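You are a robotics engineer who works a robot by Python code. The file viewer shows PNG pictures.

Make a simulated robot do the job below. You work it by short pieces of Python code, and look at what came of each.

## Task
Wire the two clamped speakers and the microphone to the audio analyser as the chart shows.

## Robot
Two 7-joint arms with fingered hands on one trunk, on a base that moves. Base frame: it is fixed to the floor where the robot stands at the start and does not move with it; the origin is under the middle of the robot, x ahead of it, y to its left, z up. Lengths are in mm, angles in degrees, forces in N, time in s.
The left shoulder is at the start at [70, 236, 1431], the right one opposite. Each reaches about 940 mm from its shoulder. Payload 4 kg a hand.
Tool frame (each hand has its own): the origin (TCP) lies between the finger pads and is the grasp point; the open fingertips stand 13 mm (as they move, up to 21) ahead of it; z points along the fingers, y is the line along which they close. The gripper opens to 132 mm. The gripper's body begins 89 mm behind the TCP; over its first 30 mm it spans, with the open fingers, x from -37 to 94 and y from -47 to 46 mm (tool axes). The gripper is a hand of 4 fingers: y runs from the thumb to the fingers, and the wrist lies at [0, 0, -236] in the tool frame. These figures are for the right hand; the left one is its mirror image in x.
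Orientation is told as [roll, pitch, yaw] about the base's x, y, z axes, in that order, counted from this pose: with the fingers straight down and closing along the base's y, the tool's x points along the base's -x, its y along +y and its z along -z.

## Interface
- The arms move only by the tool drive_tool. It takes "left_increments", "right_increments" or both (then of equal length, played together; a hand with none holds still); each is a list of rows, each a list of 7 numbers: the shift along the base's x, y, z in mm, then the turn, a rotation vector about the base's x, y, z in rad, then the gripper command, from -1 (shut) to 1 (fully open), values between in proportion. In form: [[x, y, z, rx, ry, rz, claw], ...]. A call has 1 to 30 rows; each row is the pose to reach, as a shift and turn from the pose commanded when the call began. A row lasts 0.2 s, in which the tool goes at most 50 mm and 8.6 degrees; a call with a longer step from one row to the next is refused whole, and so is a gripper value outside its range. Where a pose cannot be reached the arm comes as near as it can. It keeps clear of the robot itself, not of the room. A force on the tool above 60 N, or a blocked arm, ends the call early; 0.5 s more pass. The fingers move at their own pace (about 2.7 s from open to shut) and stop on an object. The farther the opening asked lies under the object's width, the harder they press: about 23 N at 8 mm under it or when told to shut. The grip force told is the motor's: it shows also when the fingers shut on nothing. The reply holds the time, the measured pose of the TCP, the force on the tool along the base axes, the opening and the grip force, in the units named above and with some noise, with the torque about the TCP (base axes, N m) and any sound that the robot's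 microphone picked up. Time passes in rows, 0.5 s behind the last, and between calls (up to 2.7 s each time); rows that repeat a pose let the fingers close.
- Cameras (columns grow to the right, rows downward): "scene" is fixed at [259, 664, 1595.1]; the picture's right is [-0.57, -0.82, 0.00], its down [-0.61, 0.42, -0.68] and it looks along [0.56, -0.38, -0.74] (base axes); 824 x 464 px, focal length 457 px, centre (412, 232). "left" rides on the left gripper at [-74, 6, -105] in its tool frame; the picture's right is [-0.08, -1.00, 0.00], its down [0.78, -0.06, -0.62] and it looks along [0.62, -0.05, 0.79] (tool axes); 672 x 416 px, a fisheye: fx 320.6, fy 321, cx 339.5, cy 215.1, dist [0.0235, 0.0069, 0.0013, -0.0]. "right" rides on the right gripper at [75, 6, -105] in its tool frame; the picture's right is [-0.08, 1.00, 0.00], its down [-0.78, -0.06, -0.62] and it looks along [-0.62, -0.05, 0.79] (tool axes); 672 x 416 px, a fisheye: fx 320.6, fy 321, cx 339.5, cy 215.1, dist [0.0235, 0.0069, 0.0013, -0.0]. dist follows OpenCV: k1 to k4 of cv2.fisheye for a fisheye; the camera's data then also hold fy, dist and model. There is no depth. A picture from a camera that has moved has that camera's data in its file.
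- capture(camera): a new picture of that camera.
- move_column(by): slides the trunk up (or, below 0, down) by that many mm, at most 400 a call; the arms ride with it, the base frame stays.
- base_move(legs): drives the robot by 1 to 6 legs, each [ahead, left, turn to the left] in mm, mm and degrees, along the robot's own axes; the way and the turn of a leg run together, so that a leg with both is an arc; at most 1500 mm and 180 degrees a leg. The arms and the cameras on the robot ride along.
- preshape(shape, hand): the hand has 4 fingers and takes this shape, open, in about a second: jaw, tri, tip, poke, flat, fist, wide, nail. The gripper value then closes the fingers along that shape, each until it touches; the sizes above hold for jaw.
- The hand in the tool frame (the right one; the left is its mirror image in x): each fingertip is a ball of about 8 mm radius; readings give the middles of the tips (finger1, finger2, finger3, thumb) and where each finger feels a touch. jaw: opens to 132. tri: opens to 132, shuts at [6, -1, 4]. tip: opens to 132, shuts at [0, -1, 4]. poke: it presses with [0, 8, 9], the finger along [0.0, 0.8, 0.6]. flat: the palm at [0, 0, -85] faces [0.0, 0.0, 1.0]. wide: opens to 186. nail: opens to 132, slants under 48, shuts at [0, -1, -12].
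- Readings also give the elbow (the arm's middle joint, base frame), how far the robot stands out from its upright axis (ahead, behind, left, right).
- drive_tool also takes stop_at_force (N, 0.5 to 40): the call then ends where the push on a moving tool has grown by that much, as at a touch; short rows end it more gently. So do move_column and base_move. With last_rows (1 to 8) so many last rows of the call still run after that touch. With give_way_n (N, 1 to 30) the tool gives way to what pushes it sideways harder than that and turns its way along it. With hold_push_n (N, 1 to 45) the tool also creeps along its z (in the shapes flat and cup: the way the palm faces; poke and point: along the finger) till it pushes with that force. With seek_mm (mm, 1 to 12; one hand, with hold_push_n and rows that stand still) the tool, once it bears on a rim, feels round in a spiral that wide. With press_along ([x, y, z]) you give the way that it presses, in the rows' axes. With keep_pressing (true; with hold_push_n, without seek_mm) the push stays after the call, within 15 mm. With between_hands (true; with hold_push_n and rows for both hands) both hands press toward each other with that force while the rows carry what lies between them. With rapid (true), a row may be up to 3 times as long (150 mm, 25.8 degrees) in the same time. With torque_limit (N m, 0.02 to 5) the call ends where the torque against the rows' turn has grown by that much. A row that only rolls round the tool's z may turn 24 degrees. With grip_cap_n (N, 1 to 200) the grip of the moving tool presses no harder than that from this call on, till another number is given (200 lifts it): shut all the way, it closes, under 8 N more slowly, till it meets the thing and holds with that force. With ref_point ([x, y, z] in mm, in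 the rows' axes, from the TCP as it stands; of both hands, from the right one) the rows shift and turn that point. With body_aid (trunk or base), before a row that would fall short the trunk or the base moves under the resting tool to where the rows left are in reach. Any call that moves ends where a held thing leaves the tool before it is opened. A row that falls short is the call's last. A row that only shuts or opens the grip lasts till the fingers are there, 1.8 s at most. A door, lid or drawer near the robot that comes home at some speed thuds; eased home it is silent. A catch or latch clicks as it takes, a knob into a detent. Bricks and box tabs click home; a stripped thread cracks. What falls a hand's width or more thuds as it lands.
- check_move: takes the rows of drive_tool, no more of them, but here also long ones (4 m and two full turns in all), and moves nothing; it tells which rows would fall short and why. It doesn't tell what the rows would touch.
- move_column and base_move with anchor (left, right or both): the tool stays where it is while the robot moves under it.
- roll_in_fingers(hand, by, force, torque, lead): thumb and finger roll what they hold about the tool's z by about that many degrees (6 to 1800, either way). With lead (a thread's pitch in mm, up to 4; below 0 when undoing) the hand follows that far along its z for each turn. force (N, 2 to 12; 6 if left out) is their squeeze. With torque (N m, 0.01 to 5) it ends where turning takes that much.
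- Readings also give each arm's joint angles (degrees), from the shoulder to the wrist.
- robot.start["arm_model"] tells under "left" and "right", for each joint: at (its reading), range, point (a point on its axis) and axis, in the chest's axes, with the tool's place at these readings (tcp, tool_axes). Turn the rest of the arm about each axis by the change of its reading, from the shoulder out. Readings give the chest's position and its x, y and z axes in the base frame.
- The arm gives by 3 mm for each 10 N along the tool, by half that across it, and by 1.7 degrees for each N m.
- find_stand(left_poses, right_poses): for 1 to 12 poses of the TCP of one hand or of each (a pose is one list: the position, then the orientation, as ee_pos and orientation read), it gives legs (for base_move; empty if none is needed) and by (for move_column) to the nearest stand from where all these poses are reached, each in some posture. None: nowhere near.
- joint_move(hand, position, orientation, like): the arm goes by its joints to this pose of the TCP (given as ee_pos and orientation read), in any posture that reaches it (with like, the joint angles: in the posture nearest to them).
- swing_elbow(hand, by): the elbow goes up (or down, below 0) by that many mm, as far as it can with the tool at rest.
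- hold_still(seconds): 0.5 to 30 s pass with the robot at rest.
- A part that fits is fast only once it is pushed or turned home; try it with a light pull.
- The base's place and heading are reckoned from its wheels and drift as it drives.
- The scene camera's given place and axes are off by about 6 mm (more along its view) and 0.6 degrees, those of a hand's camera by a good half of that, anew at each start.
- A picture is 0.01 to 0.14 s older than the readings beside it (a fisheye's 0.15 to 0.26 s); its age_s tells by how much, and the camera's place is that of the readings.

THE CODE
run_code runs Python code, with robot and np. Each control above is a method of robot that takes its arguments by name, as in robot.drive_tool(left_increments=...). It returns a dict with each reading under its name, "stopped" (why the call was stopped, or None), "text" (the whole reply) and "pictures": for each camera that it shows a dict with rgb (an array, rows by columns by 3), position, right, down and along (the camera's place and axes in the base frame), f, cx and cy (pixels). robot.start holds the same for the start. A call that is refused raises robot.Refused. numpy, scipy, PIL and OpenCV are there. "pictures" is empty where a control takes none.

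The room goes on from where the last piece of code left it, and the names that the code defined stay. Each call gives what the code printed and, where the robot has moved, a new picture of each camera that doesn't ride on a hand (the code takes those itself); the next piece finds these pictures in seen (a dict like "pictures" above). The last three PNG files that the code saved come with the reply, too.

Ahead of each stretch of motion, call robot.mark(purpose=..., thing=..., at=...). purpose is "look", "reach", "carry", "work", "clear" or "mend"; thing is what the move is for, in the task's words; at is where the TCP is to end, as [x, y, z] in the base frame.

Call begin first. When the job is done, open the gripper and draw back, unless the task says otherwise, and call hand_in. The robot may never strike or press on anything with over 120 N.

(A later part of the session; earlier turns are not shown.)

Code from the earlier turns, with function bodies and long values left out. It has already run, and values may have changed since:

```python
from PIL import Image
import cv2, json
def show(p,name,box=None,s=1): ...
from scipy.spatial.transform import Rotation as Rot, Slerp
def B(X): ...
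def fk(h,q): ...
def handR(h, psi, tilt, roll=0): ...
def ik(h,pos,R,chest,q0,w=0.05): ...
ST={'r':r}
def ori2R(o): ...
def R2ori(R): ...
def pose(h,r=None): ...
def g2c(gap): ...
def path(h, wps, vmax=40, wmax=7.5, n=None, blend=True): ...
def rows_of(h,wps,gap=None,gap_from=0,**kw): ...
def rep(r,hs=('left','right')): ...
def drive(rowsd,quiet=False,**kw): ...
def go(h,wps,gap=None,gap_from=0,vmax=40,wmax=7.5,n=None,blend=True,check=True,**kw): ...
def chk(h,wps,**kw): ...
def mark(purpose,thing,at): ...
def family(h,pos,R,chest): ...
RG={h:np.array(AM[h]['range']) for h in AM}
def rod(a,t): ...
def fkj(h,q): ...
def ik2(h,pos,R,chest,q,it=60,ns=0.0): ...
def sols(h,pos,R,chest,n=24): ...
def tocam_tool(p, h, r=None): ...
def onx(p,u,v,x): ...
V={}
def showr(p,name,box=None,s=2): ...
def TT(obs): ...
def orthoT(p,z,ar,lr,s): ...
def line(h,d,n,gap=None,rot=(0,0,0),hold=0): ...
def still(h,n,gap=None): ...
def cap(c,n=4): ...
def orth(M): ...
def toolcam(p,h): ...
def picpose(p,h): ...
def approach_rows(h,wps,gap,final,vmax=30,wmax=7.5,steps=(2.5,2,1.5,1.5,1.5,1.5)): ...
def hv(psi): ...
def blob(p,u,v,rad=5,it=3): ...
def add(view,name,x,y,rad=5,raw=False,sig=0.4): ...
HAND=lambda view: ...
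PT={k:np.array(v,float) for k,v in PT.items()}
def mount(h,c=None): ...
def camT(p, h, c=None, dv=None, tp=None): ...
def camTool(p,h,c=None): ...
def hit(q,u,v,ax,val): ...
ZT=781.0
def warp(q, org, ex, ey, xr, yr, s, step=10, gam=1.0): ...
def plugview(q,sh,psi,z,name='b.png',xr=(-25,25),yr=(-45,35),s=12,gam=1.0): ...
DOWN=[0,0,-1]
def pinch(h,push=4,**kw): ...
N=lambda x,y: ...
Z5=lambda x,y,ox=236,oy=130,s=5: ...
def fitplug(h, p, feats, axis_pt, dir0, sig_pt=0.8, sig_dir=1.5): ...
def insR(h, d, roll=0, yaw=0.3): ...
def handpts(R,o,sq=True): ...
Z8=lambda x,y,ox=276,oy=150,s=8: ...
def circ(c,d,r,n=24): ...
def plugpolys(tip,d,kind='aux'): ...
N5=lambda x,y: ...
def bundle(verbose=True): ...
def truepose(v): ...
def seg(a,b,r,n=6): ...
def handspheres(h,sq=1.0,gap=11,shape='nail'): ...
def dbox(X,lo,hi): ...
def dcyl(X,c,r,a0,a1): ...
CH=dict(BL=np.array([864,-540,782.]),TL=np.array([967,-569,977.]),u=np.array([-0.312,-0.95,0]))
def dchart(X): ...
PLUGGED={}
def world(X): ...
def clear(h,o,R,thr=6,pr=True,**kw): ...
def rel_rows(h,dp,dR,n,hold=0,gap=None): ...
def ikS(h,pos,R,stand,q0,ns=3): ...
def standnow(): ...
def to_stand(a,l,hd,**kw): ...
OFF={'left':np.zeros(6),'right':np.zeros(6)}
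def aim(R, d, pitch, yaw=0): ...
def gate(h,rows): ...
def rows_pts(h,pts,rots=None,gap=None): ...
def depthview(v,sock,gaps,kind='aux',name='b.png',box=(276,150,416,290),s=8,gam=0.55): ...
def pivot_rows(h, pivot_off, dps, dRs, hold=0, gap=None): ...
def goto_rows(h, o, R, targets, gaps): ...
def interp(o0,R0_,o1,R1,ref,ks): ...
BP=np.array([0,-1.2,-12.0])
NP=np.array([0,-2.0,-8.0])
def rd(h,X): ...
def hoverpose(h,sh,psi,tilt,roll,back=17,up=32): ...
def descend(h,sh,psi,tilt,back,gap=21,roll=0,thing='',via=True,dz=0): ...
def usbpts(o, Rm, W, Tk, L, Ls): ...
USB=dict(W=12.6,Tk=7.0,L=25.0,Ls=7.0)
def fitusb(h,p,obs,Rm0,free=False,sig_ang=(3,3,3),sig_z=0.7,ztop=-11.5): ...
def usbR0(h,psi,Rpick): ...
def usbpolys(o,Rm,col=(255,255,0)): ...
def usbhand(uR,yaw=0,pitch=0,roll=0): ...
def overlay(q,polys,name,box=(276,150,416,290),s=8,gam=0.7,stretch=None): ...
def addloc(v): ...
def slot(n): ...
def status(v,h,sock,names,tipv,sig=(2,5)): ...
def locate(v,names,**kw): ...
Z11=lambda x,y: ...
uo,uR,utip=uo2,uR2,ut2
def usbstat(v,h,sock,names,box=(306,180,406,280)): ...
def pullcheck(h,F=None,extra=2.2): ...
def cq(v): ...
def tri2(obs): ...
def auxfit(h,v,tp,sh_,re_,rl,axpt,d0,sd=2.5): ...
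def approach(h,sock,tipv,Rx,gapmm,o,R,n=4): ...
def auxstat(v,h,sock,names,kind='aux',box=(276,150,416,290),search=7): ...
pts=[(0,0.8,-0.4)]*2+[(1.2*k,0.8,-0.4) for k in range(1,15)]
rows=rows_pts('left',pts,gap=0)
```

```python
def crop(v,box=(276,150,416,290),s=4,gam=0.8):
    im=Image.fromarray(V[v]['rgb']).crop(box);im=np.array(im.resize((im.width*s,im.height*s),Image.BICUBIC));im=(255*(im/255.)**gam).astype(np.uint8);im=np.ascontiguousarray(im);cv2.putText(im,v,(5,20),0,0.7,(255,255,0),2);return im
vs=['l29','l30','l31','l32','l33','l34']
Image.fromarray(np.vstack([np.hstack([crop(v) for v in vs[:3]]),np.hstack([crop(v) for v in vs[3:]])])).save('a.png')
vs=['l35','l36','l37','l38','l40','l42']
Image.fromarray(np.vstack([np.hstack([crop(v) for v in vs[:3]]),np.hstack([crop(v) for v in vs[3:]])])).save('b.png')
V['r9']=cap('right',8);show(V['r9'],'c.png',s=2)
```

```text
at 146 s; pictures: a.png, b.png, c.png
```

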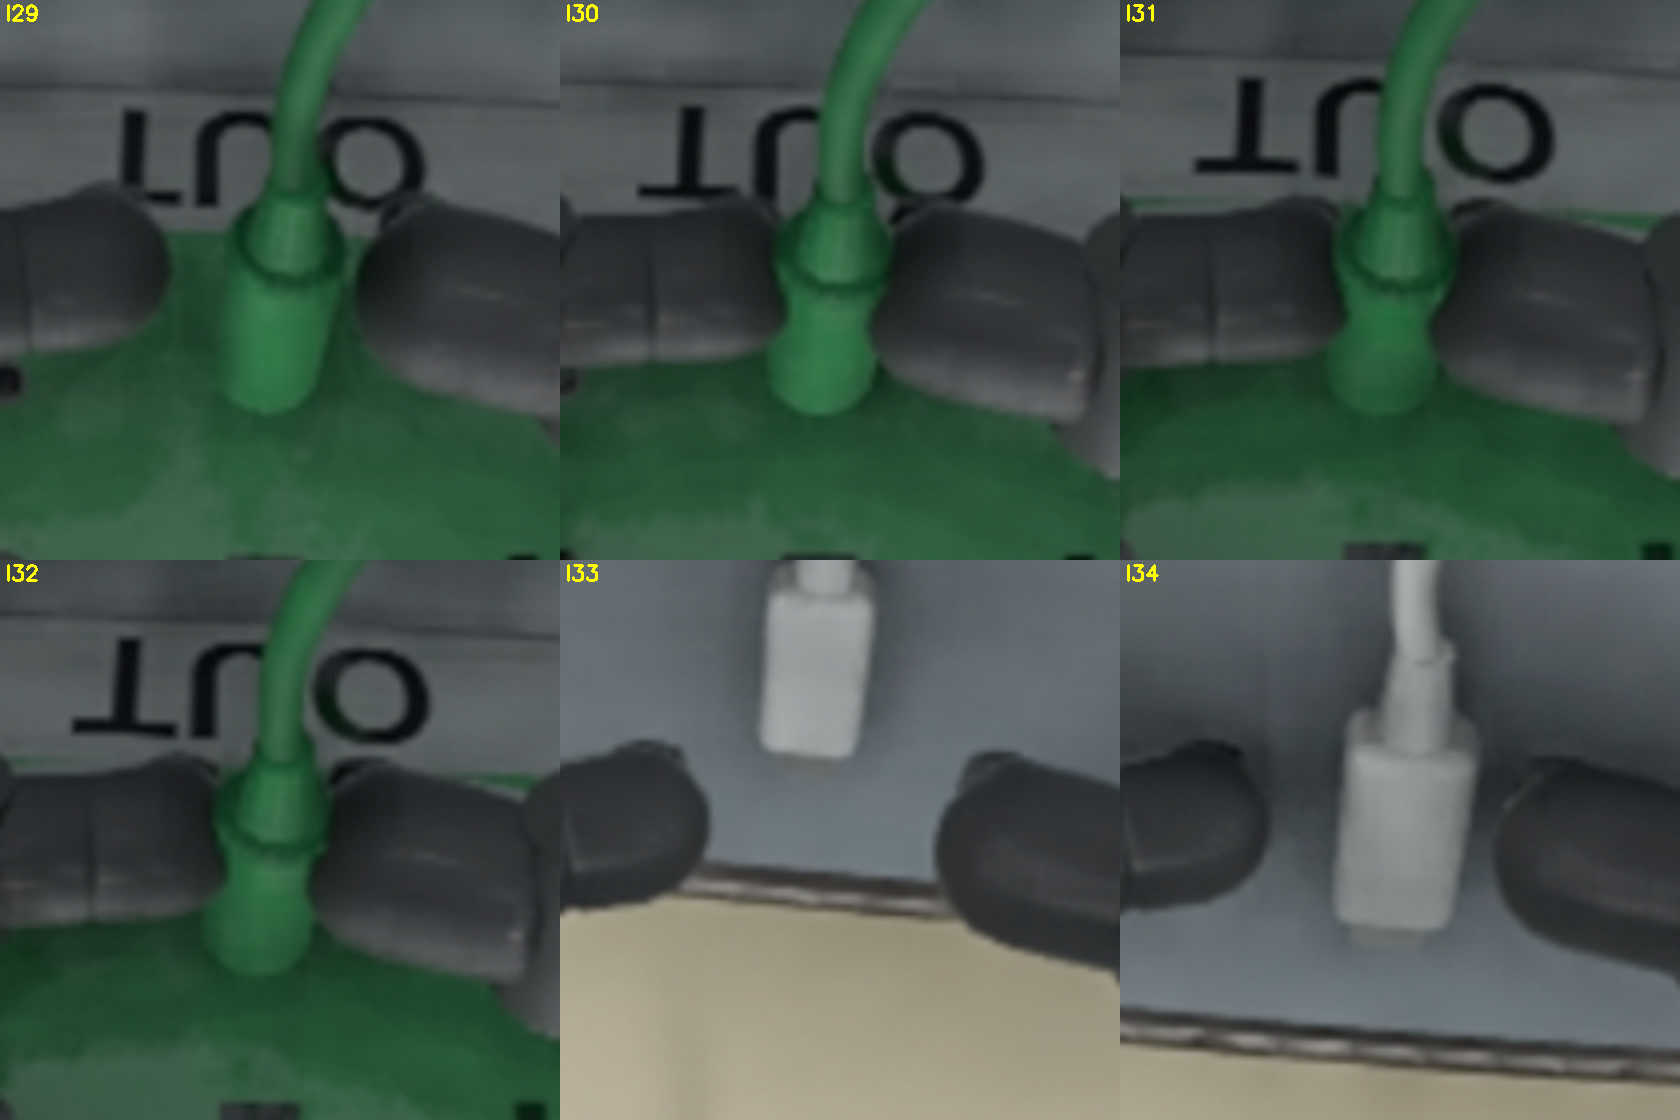

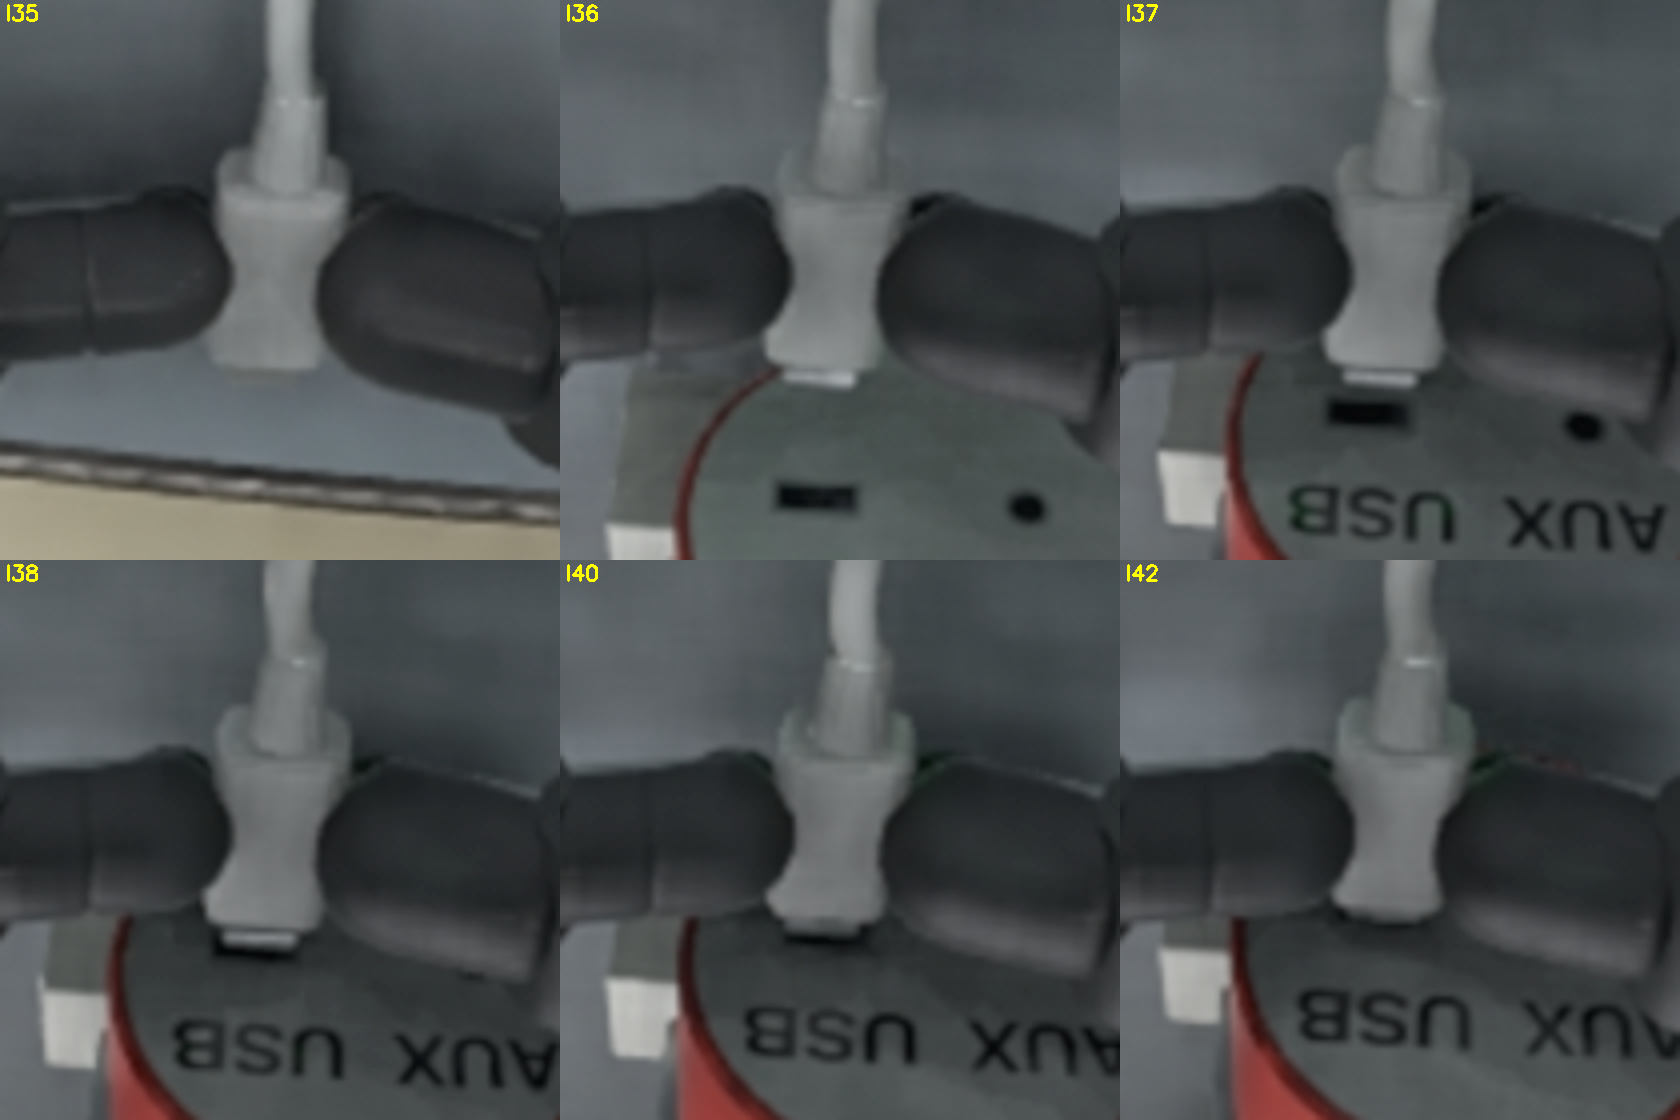

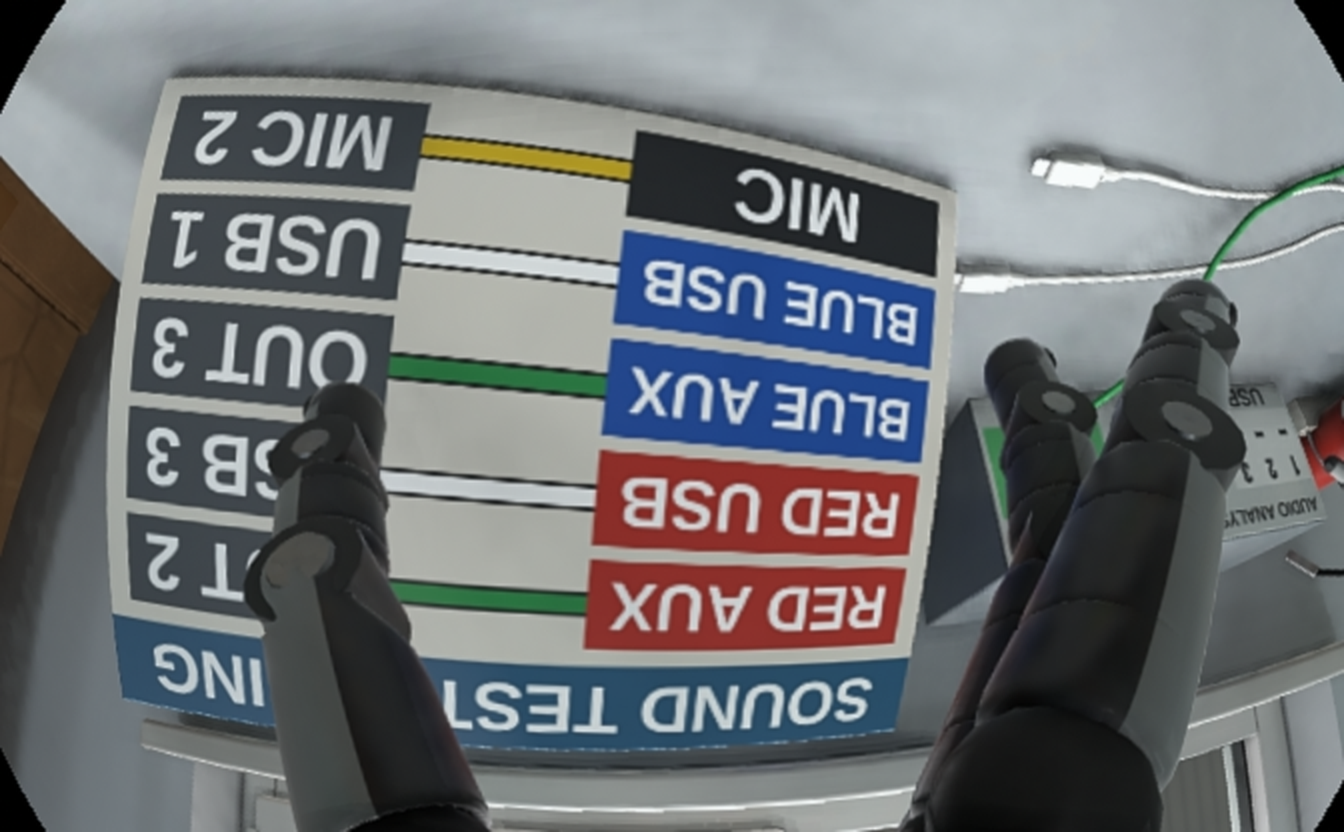

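```python
def slantR(h,yaw,tilt,roll=0):
    # hand orientation for a plug along +a with the hand yawed
    return Rot.from_euler('x',roll,degrees=True).as_matrix()@handR(h,yaw,tilt,0)
GPU=np.array([0,-1.2,-7.2])
def inspose(h,sock,D,R,gp=GPU): return PT[sock]-[D,0,0]-R@gp
for h,sock,yaws,tilts,D in [('left','usb1',(-10,-13,-16),(8,),19),('left','usb3',(-13,),(8,),19),('right','usb3',(13,),(8,),19),('left','blueusb',(0,-12,-20),(8,0,-8),16),('right','blueusb',(0,-12,-20),(8,0,-8),16)]:
    for y in yaws:
        for t in tilts:
            R=slantR(h,y,t);o=inspose(h,sock,D,R);print(h,sock,y,t,end='');clear(h,o,R,thr=10)
            if sock=='blueusb': print('        -14mm',end='');clear(h,o-[20,0,0],R,thr=10)
print(CH)
```

```text
left usb1 -10 8   clear: [(0.1, 'spNdist', 'ana'), (0.9, 'spNprox', 'ana'), (8.0, 'thumb', 'ana')]
left usb1 -13 8   clear: [(3.8, 'spNdist', 'ana'), (4.0, 'spNprox', 'ana'), (7.1, 'thumb', 'ana')]
left usb1 -16 8   clear: [(6.0, 'thumb', 'ana'), (7.0, 'spNprox', 'ana'), (7.6, 'spNdist', 'ana')]
left usb3 -13 8   clear: [(2.3, 'thumb', 'ana'), (3.8, 'spNdist', 'ana'), (3.9, 'spNprox', 'ana')]
right usb3 13 8   clear: [(2.3, 'thumb', 'ana'), (3.8, 'spNdist', 'ana'), (3.9, 'spNprox', 'ana')]
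left blueusb 0 8   clear: [(-9.1, 'cam', 'chart'), (3.2, 'palm', 'chart'), (7.0, 'thumb', 'blue'), (8.9, 'finger', 'blue')]
        -14mm   clear: [(-15.8, 'palm', 'chart'), (-9.6, 'cam', 'chart')]
left blueusb 0 0   clear: [(-8.9, 'cam', 'chart'), (5.2, 'thumb', 'blue'), (8.4, 'finger', 'blue')]
        -14mm   clear: [(-9.8, 'cam', 'chart'), (4.4, 'palm', 'chart')]
left blueusb 0 -8   clear: [(-0.6, 'cam', 'chart'), (2.7, 'thumb', 'blue'), (7.6, 'finger', 'blue')]
        -14mm   clear: [(-9.7, 'cam', 'chart')]
left blueusb -12 8   clear: [(-9.7, 'cam', 'chart'), (0.0, 'thumb', 'blue'), (2.2, 'palm', 'chart')]
        -14mm   clear: [(-17.0, 'palm', 'chart'), (-9.0, 'cam', 'chart')]
left blueusb -12 0   clear: [(-9.8, 'cam', 'chart'), (-2.3, 'thumb', 'blue')]
        -14mm   clear: [(-10.0, 'cam', 'chart'), (4.1, 'palm', 'chart')]
left blueusb -12 -8   clear: [(-4.7, 'thumb', 'blue'), (-2.2, 'cam', 'chart')]
        -14mm   clear: [(-9.9, 'cam', 'chart')]
left blueusb -20 8   clear: [(-9.1, 'cam', 'chart'), (-4.7, 'thumb', 'blue'), (2.3, 'palm', 'chart')]
        -14mm   clear: [(-17.3, 'palm', 'chart'), (-7.0, 'cam', 'chart')]
left blueusb -20 0   clear: [(-7.6, 'cam', 'chart'), (-7.1, 'thumb', 'blue')]
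        -14mm   clear: [(-10.0, 'cam', 'chart'), (4.0, 'palm', 'chart')]
left blueusb -20 -8   clear: [(-9.5, 'thumb', 'blue'), (-3.3, 'cam', 'chart')]
        -14mm   clear: [(-9.6, 'cam', 'chart'), (9.2, 'thumb', 'blue')]
right blueusb 0 8   clear: [(-9.9, 'cam', 'chart'), (2.5, 'palm', 'chart'), (7.8, 'finger', 'blue'), (7.9, 'thumb', 'blue')]
        -14mm   clear: [(-16.5, 'palm', 'chart'), (-9.9, 'cam', 'chart')]
right blueusb 0 0   clear: [(-9.9, 'cam', 'chart'), (6.2, 'finger', 'blue'), (7.1, 'thumb', 'blue')]
        -14mm   clear: [(-9.9, 'cam', 'chart'), (3.7, 'palm', 'chart')]
right blueusb 0 -8   clear: [(-4.1, 'cam', 'chart'), (3.8, 'finger', 'blue'), (6.2, 'thumb', 'blue')]
        -14mm   clear: [(-9.5, 'cam', 'chart')]
right blueusb -12 8   clear: [(-9.8, 'cam', 'chart'), (1.0, 'finger', 'blue'), (2.3, 'palm', 'chart')]
        -14mm   clear: [(-17.3, 'palm', 'chart'), (-7.5, 'cam', 'chart')]
right blueusb -12 0   clear: [(-8.7, 'cam', 'chart'), (-1.3, 'finger', 'blue'), (9.9, 'thumb', 'blue')]
        -14mm   clear: [(-9.5, 'cam', 'chart'), (3.9, 'palm', 'chart')]
right blueusb -12 -8   clear: [(-3.6, 'finger', 'blue'), (-2.3, 'cam', 'chart'), (9.1, 'thumb', 'blue')]
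        -14mm   clear: [(-9.6, 'cam', 'chart')]
right blueusb -20 8   clear: [(-3.8, 'finger', 'blue'), (-0.7, 'cam', 'chart'), (2.9, 'palm', 'chart'), (8.0, 'spNdist', 'blue')]
        -14mm   clear: [(-17.0, 'palm', 'chart'), (-6.6, 'cam', 'chart'), (8.0, 'spNdist', 'blue')]
right blueusb -20 0   clear: [(-6.1, 'finger', 'blue'), (-0.8, 'cam', 'chart'), (6.3, 'spNdist', 'blue')]
        -14mm   clear: [(-7.6, 'cam', 'chart'), (4.1, 'palm', 'chart'), (6.3, 'spNdist', 'blue')]
right blueusb -20 -8   clear: [(-8.4, 'finger', 'blue'), (0.4, 'cam', 'chart'), (4.8, 'spNdist', 'blue'), (8.9, 'spNprox', 'blue')]
        -14mm   clear: [(-7.8, 'cam', 'chart'), (4.8, 'spNdist', 'blue'), (8.9, 'spNprox', 'blue')]
{'BL': array([ 864.4, -535. ,  782. ]), 'TL': array([ 965.3, -568.8,  977.3]), 'u': array([-0.3, -0.9,  0. ])}
at 146 s; pictures: none, as the robot has not moved
```

```python
o,R=truepose('l51')
for sq in (1,0.5,0):
    clear('left',o,R,sq=sq,gap=18)
for d in (10,25,50): clear('left',o-d*R[:,2]-[d*0.3,0,0],R,sq=0,gap=20)
sh=(850,112);hp,Rh=hoverpose('left',sh,90,8,-2.3,19,32)
Rh=Rot.from_euler('z',-14,degrees=True).as_matrix()@Rh
p0,R0_=pose('left')
wps=[(p0-45*R0_[:,2]-[14,0,0],R0_),(np.array([915,10,880.]),Slerp([0,1],Rot.from_matrix([R0_,Rh]))(0.55).as_matrix()),(hp,Rh)]
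chk('left',wps);print(hp)
st=standnow();q=ST['r']['left_joint angles']
R=slantR('left',-14,8);print(ikS('left',inspose('left','usb1',19,R),R,st,q));print(ikS('left',inspose('left','usb3',19,R),R,st,q))
print(ikS('left',(917,-475,781),handR('left',-104,8,-2.3),st,q))
q=ST['r']['right_joint angles'];R=slantR('right',0,-17);o=inspose('right','blueusb',18,R);print(ikS('right',o,R,st,q))
for d in (0,8,14): clear('right',o-[d,0,0],R,thr=12)
print(ikS('right',(851,-470,781),handR('right',-90,-17,2.3),st,q))
```

```text
clear: [(-0.3, 'finger', 'plug redaux'), (2.9, 'finger', 'plug redusb'), (2.9, 'thumb', 'plug redaux')]
   clear: [(-0.3, 'finger', 'plug redaux'), (2.9, 'finger', 'plug redusb'), (2.9, 'thumb', 'plug redaux')]
   clear: [(-0.3, 'finger', 'plug redaux'), (2.9, 'finger', 'plug redusb'), (2.9, 'thumb', 'plug redaux')]
   clear: [(5.1, 'finger', 'plug redaux')]
   clear: []
   clear: []
15 every row is in reach
left fingertips at the last pose, as now bent (base frame): [[714.0, 585.0, 808.0], [642.0, 577.0, 822.0], [697.0, 627.0, 814.0], [622.0, 569.0, 823.0]]
[852.3  89.6 810.7]
(array([  76.,   38., -109.,   91.,  -58.,  -17.,   47.]), np.float64(0.0), array([ 885.,   51., 1259.]))
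(array([  77.,   29., -109.,   87.,  -59.,  -17.,   53.]), np.float64(0.0), array([ 902.,   -1., 1255.]))
(array([  73.,   -4., -114.,   66.,  -56.,   -1.,  -23.]), np.float64(0.0), array([ 886., -192., 1223.]))
(array([  78.,   -5., -147.,   26.,  -60.,   53.,   34.]), np.float64(31.0), array([ 828., -558., 1238.]))
   clear: [(2.5, 'finger', 'blue'), (7.1, 'thumb', 'blue'), (7.8, 'cam', 'chart')]
   clear: [(0.8, 'cam', 'chart'), (10.1, 'finger', 'blue')]
   clear: [(-4.1, 'cam', 'chart')]
(array([ 38.,  38., -68.,  99., -68., -28., 122.]), np.float64(0.0), array([ 650., -771., 1115.]))
at 146 s; pictures: scene
```

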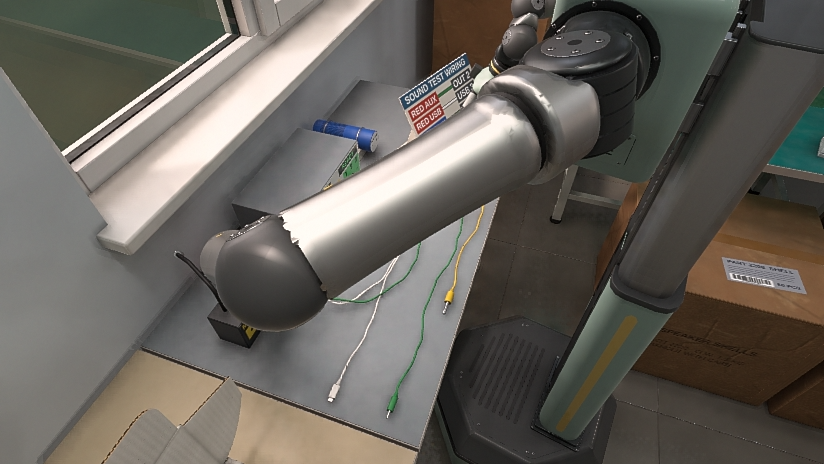

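```python
mark('clear','green plug in RED AUX',p0-45*R0_[:,2]-[14,0,0])
rows=rows_pts('left',[(1,0,0)]*3,gap=19)+rows_pts('left',[-d*R0_[:,2]-[d*0.3,0,0] for d in (5,16,32)],gap=19)
gate('left',rows);r=drive({'left':rows})
mark('reach','white USB cable, left plug',hp)
p1,R1=pose('left')
wps=[(np.array([925,0,880.]),Slerp([0,1],Rot.from_matrix([R1,Rh]))(0.55).as_matrix()),(hp,Rh)]
rows=rows_of('left',wps,gap=24);rows+=[rows[-1]]*2;gate('left',rows);r=drive({'left':rows})
V['l52']=cap('left',8);show(V['l52'],'a.png',s=2)
plugview(camT(V['l52'],'left',dv=OFF['left']),sh,90,ZT+6.5)
```

```text
left t 149.0 pos [1015.7  -45.3  844.7] F [0.5 0.3 0.1] M [-4. -5. -2.] gap 19.4 grip 0.0 q [  77.   70. -114.   95.  -31.   13.   35.] elb [ 768.  209. 1289.]
  | left joints allow a turn about the tool's z of: [210.0, -140.0]
left t 152.3 pos [852.9  91.4 810.6] F [-0.5 -0.4 -0.2] M [-4.  0.  3.] gap 22.5 grip 0.0 q [  74.   82. -118.  117.  -51.  -29.  115.] elb [ 710.  242. 1298.]
  | left joints allow a turn about the tool's z of: [290.0, -50.0]
at 152 s; pictures: scene, a.png, b.png
```

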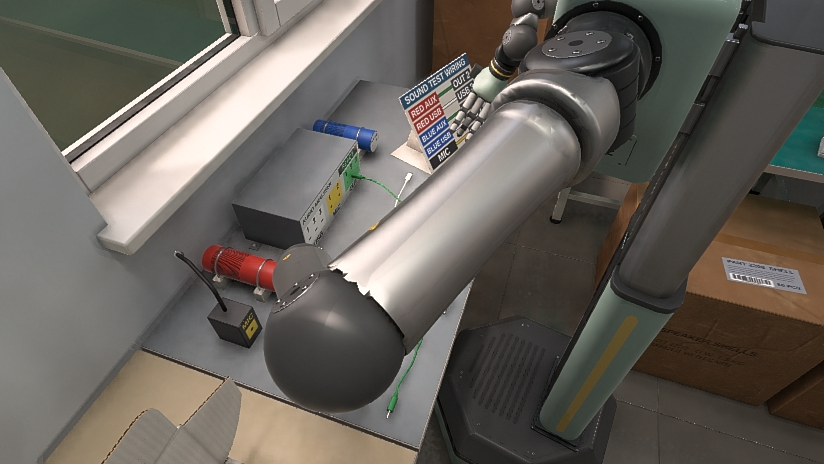

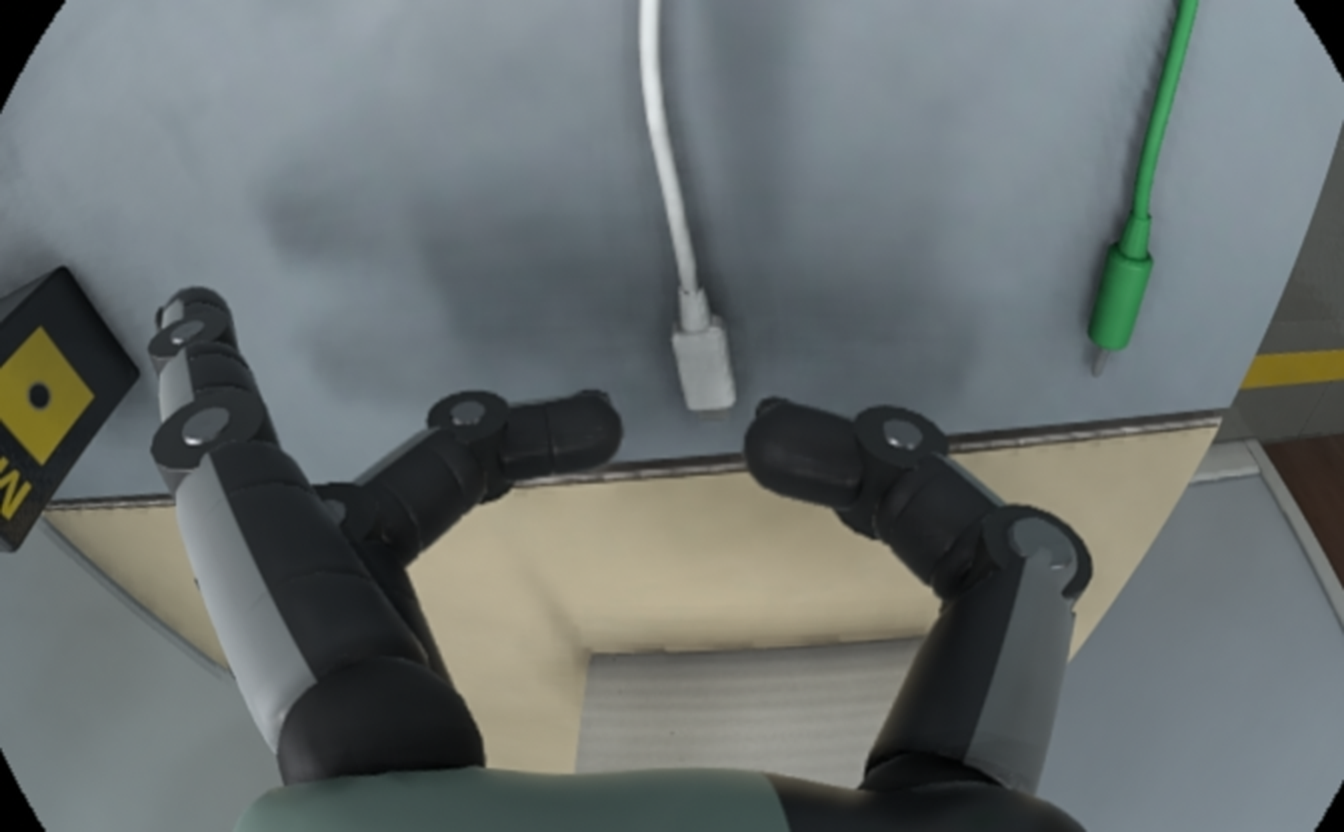

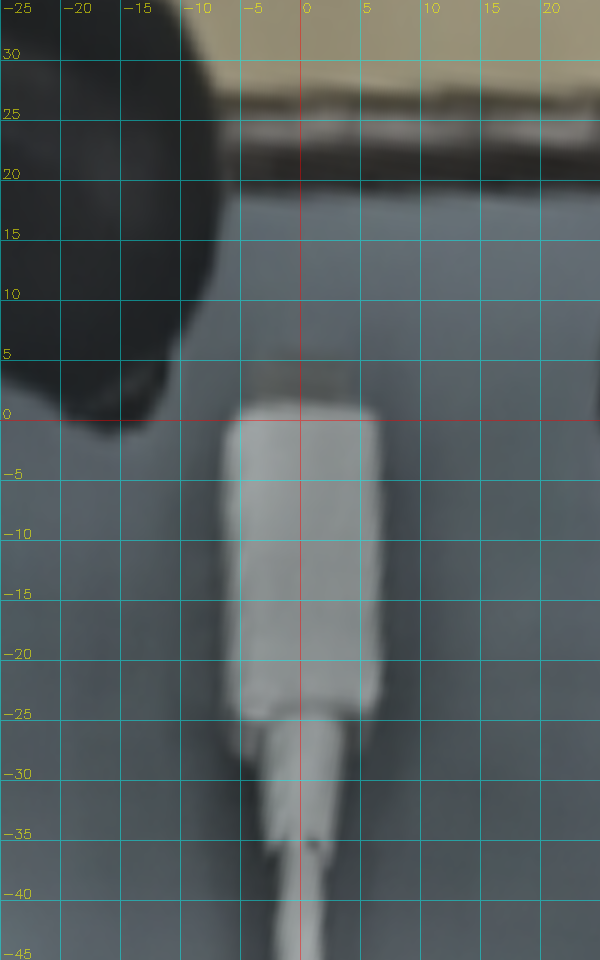

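```python
r=descend('left',(850.1,113.3-19.5),76,8,0,gap=22,roll=-2.3,thing='white USB cable, left plug')
V['l53']=cap('left',8)
plugview(camT(V['l53'],'left',dv=OFF['left']),(850.1,113.3),90,ZT+6.5)
Image.fromarray(crop('l53',s=8)).save('a.png')
```

```text
expected [852.6  95.8 778.3]
STOPPED stopped in row 11 (left hand): the force on the tool changed by as much as was asked; the commanded pose now lies on the row's line, as far along as the tool got
left t 155.2 pos [853.1  94.4 777.7] F [-0.5  0.6  0.6] M [-2.  1.  1.] gap 22.6 grip 0.1 q [  69.   78. -120.  112.  -44.  -29.  112.] elb [ 718.  233. 1287.]
  | left_touch: [-, -, -, [-6.3, -19.5, -3.8]]
  | left joints allow a turn about the tool's z of: [290.0, -60.0]
  | stopped in row 11 (left hand): the force on the tool changed by as much as was asked; the commanded pose now lies on the row's line, as far along as the tool got
at 155 s; pictures: scene, b.png, a.png
```

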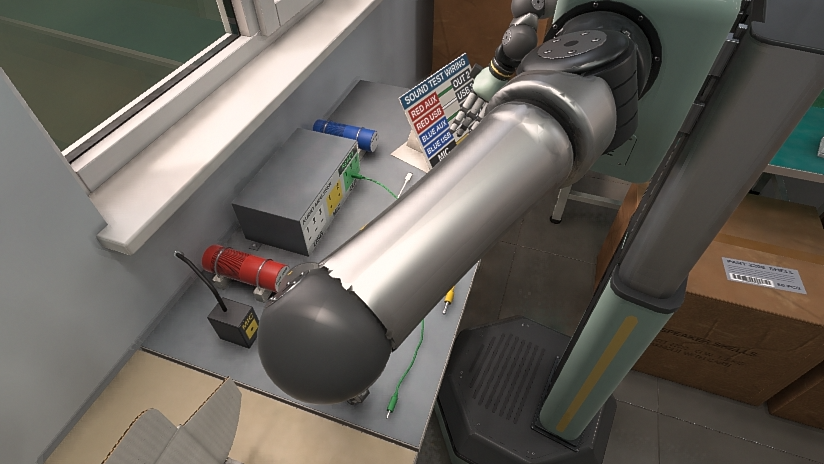

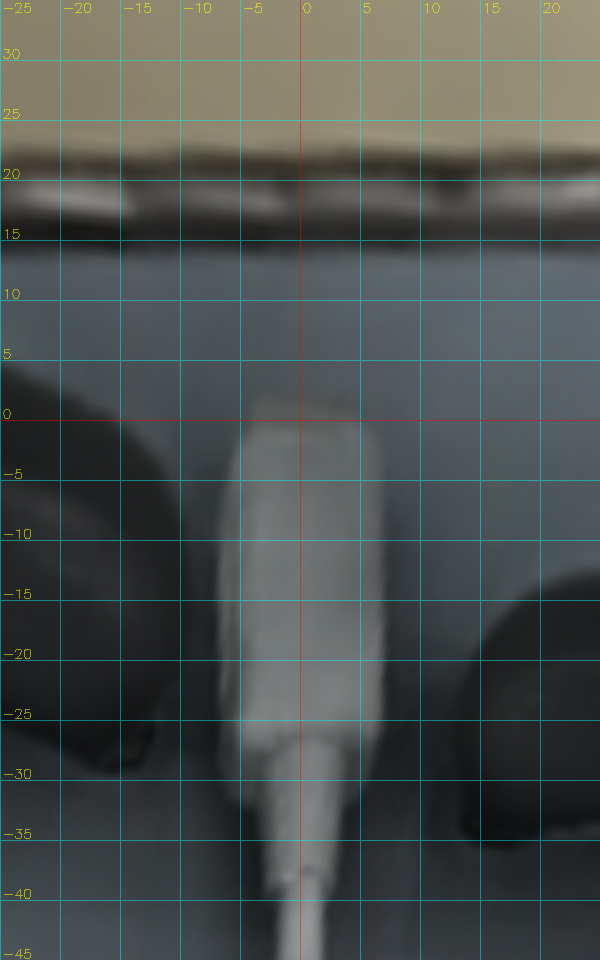

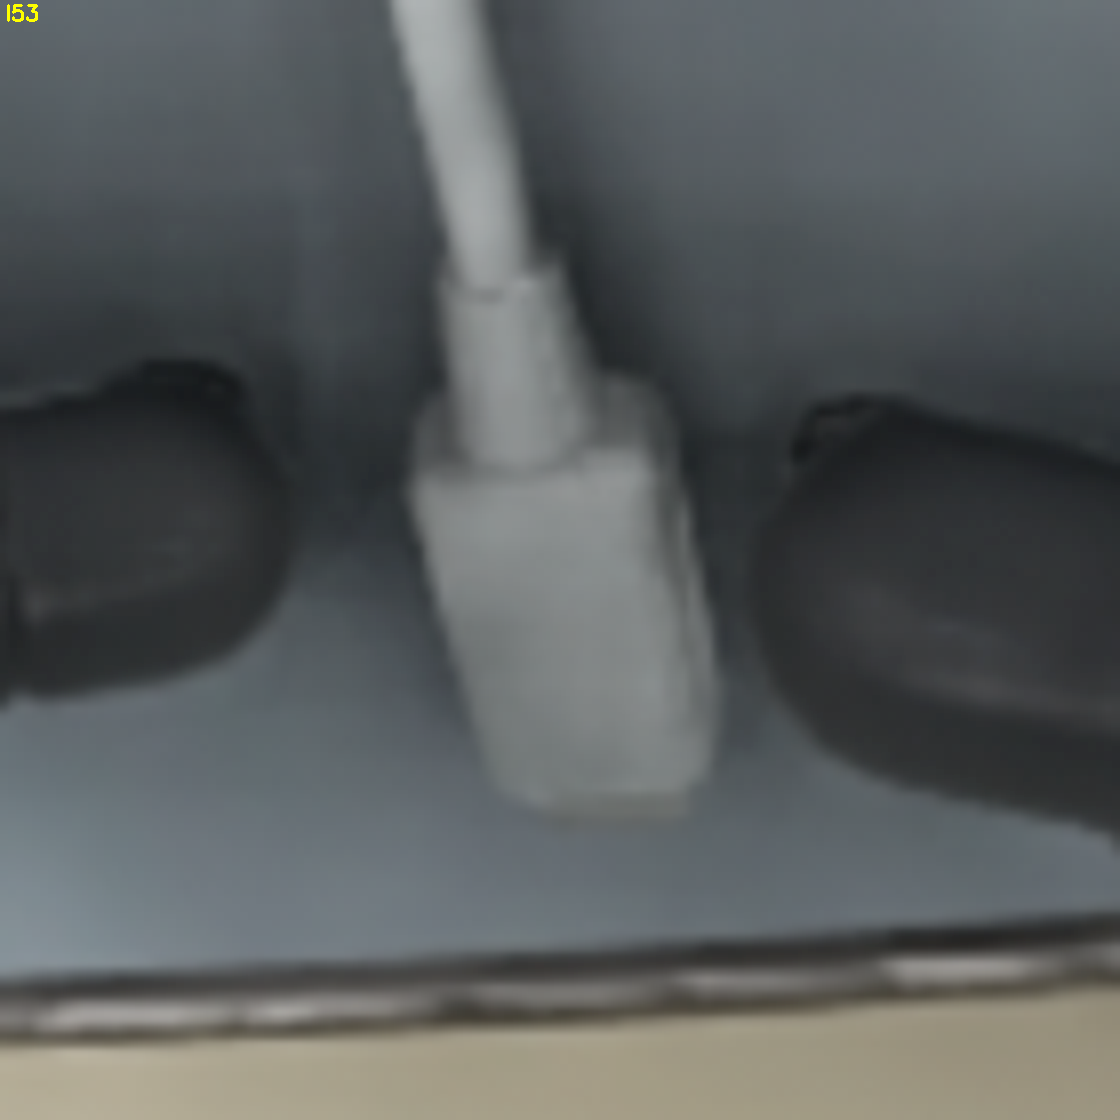

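```python
rows=rows_pts('left',[(-1.6,2.4,0)]*2,gap=21)+rows_pts('left',[(-1.6,2.4,0)]*4,gap=4)
r=drive({'left':rows},hold_push_n=4,press_along=DOWN);print(r['left_fingertips'])
V['l54']=cap('left',8)
plugview(camT(V['l54'],'left',dv=OFF['left']),(850.1,113.3),90,ZT+6.5)
Image.fromarray(crop('l54',s=8)).save('a.png')
```

```text
left t 158.3 pos [852.6  95.8 778.2] F [ 2.1 -0.5  6.2] M [-15. -45.  -1.] gap 7.9 grip 11.1 q [  69.   79. -120.  113.  -42.  -30.  111.] elb [ 717.  241. 1287.]
  | left_touch: [[-24.5, 94.3, 0.9], [-1.6, 5.3, -9.5], [21.2, 84.8, 6.2], [0.7, -8.3, -10.8]]
  | left joints allow a turn about the tool's z of: [290.0, -60.0]
[[-22.9, 94.6, -5.9], [0.6, 11.1, -10.8], [22.9, 84.7, -0.3], [0.3, -14.9, -13.0]]
at 158 s; pictures: scene, b.png, a.png
```

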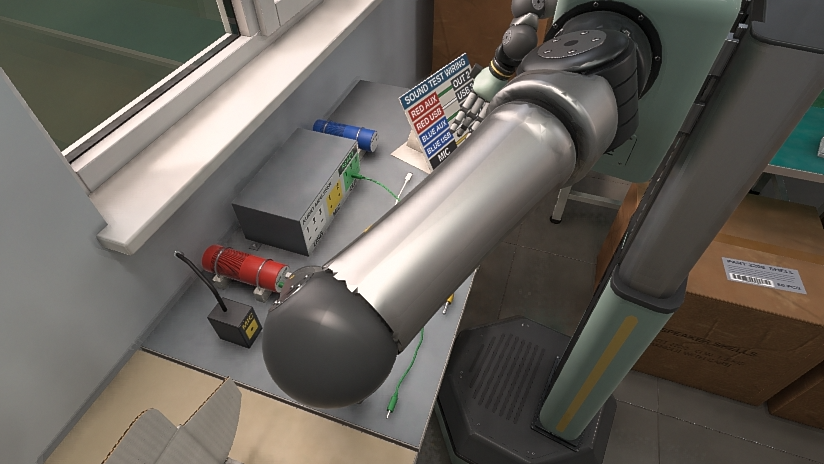

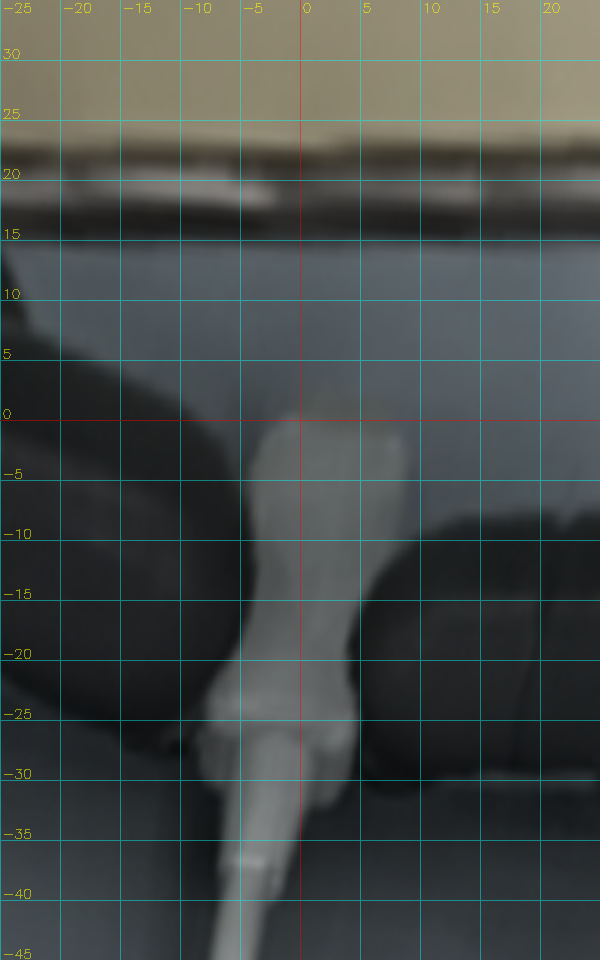

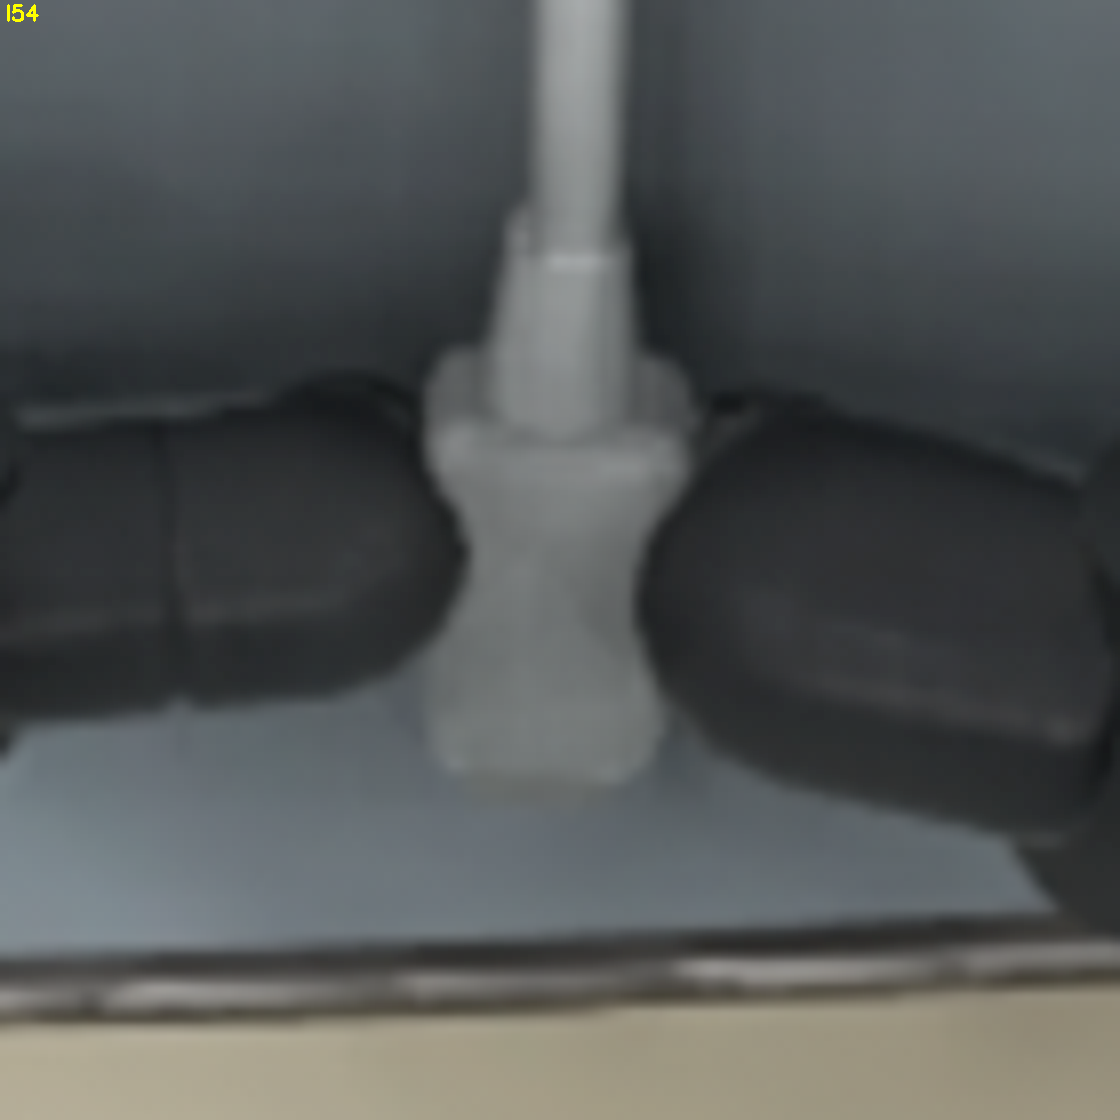

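```python
mark('mend','white USB cable, left plug',pose('left')[0])
r=drive({'left':still('left',5)},grip_cap_n=3);print(r['left_fingertips'])
```

```text
left t 159.8 pos [851.7  95.8 776.9] F [-0.7  0.3  2.6] M [-14. -24.  -3.] gap 9.4 grip 3.4 q [  69.   79. -120.  112.  -43.  -30.  111.] elb [ 717.  237. 1290.]
  | left_touch: [[-25.1, 96.1, -0.3], [-1.1, 4.7, -10.9], [22.3, 89.1, 5.1], [0.1, -9.3, -10.9]]
  | left joints allow a turn about the tool's z of: [290.0, -60.0]
[[-22.5, 96.8, -6.9], [0.4, 11.9, -11.4], [22.5, 88.3, -1.9], [-0.6, -15.6, -12.8]]
at 160 s; pictures: scene
```

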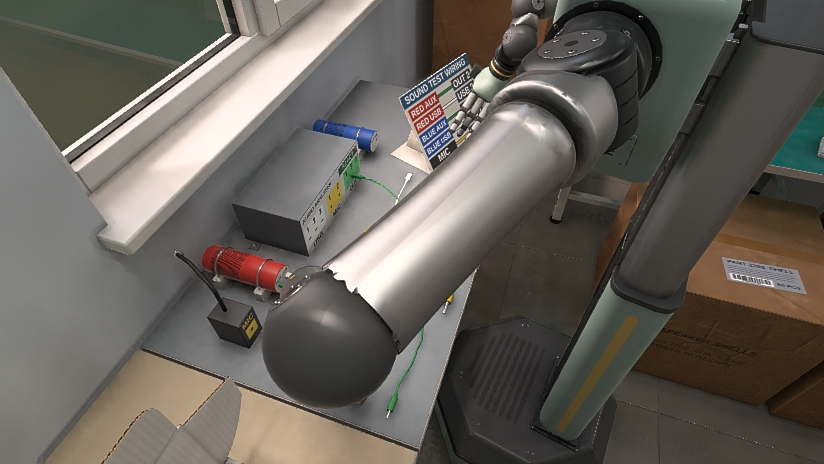

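```python
f=hv(79);p0=pose('left')[0]
mark('mend','white USB cable, left plug: grip at the boot',p0-14.7*f)
rows=rows_pts('left',[(0,0,1.5),(0,0,2.5)-3*f,(0,0,2.5)-10*f,(0,0,1.5)-14.7*f,(0,0,0.5)-14.7*f,(0,0,0.5)-14.7*f],gap=17)
r=drive({'left':rows},grip_cap_n=8);print(r['left_fingertips'])
V['l55']=cap('left',8)
plugview(camT(V['l55'],'left',dv=OFF['left']),(850.1,113.3),90,ZT+6.5,yr=(-55,25))
Image.fromarray(crop('l55',s=8)).save('a.png')
```

```text
left t 161.5 pos [848.7  82.4 778.1] F [-0.2  0.9  2. ] M [-11. -18.   3.] gap 14.8 grip 0.1 q [  68.   78. -119.  114.  -44.  -31.  114.] elb [ 724.  231. 1284.]
  | left_touch: [[-24.4, 97.1, -1.1], -, -, -]
  | left joints allow a turn about the tool's z of: [290.0, -60.0]
[[-23.0, 97.1, -8.1], [-0.2, 15.1, -10.3], [23.9, 89.6, -2.7], [0.6, -18.5, -12.7]]
at 162 s; pictures: scene, b.png, a.png
```

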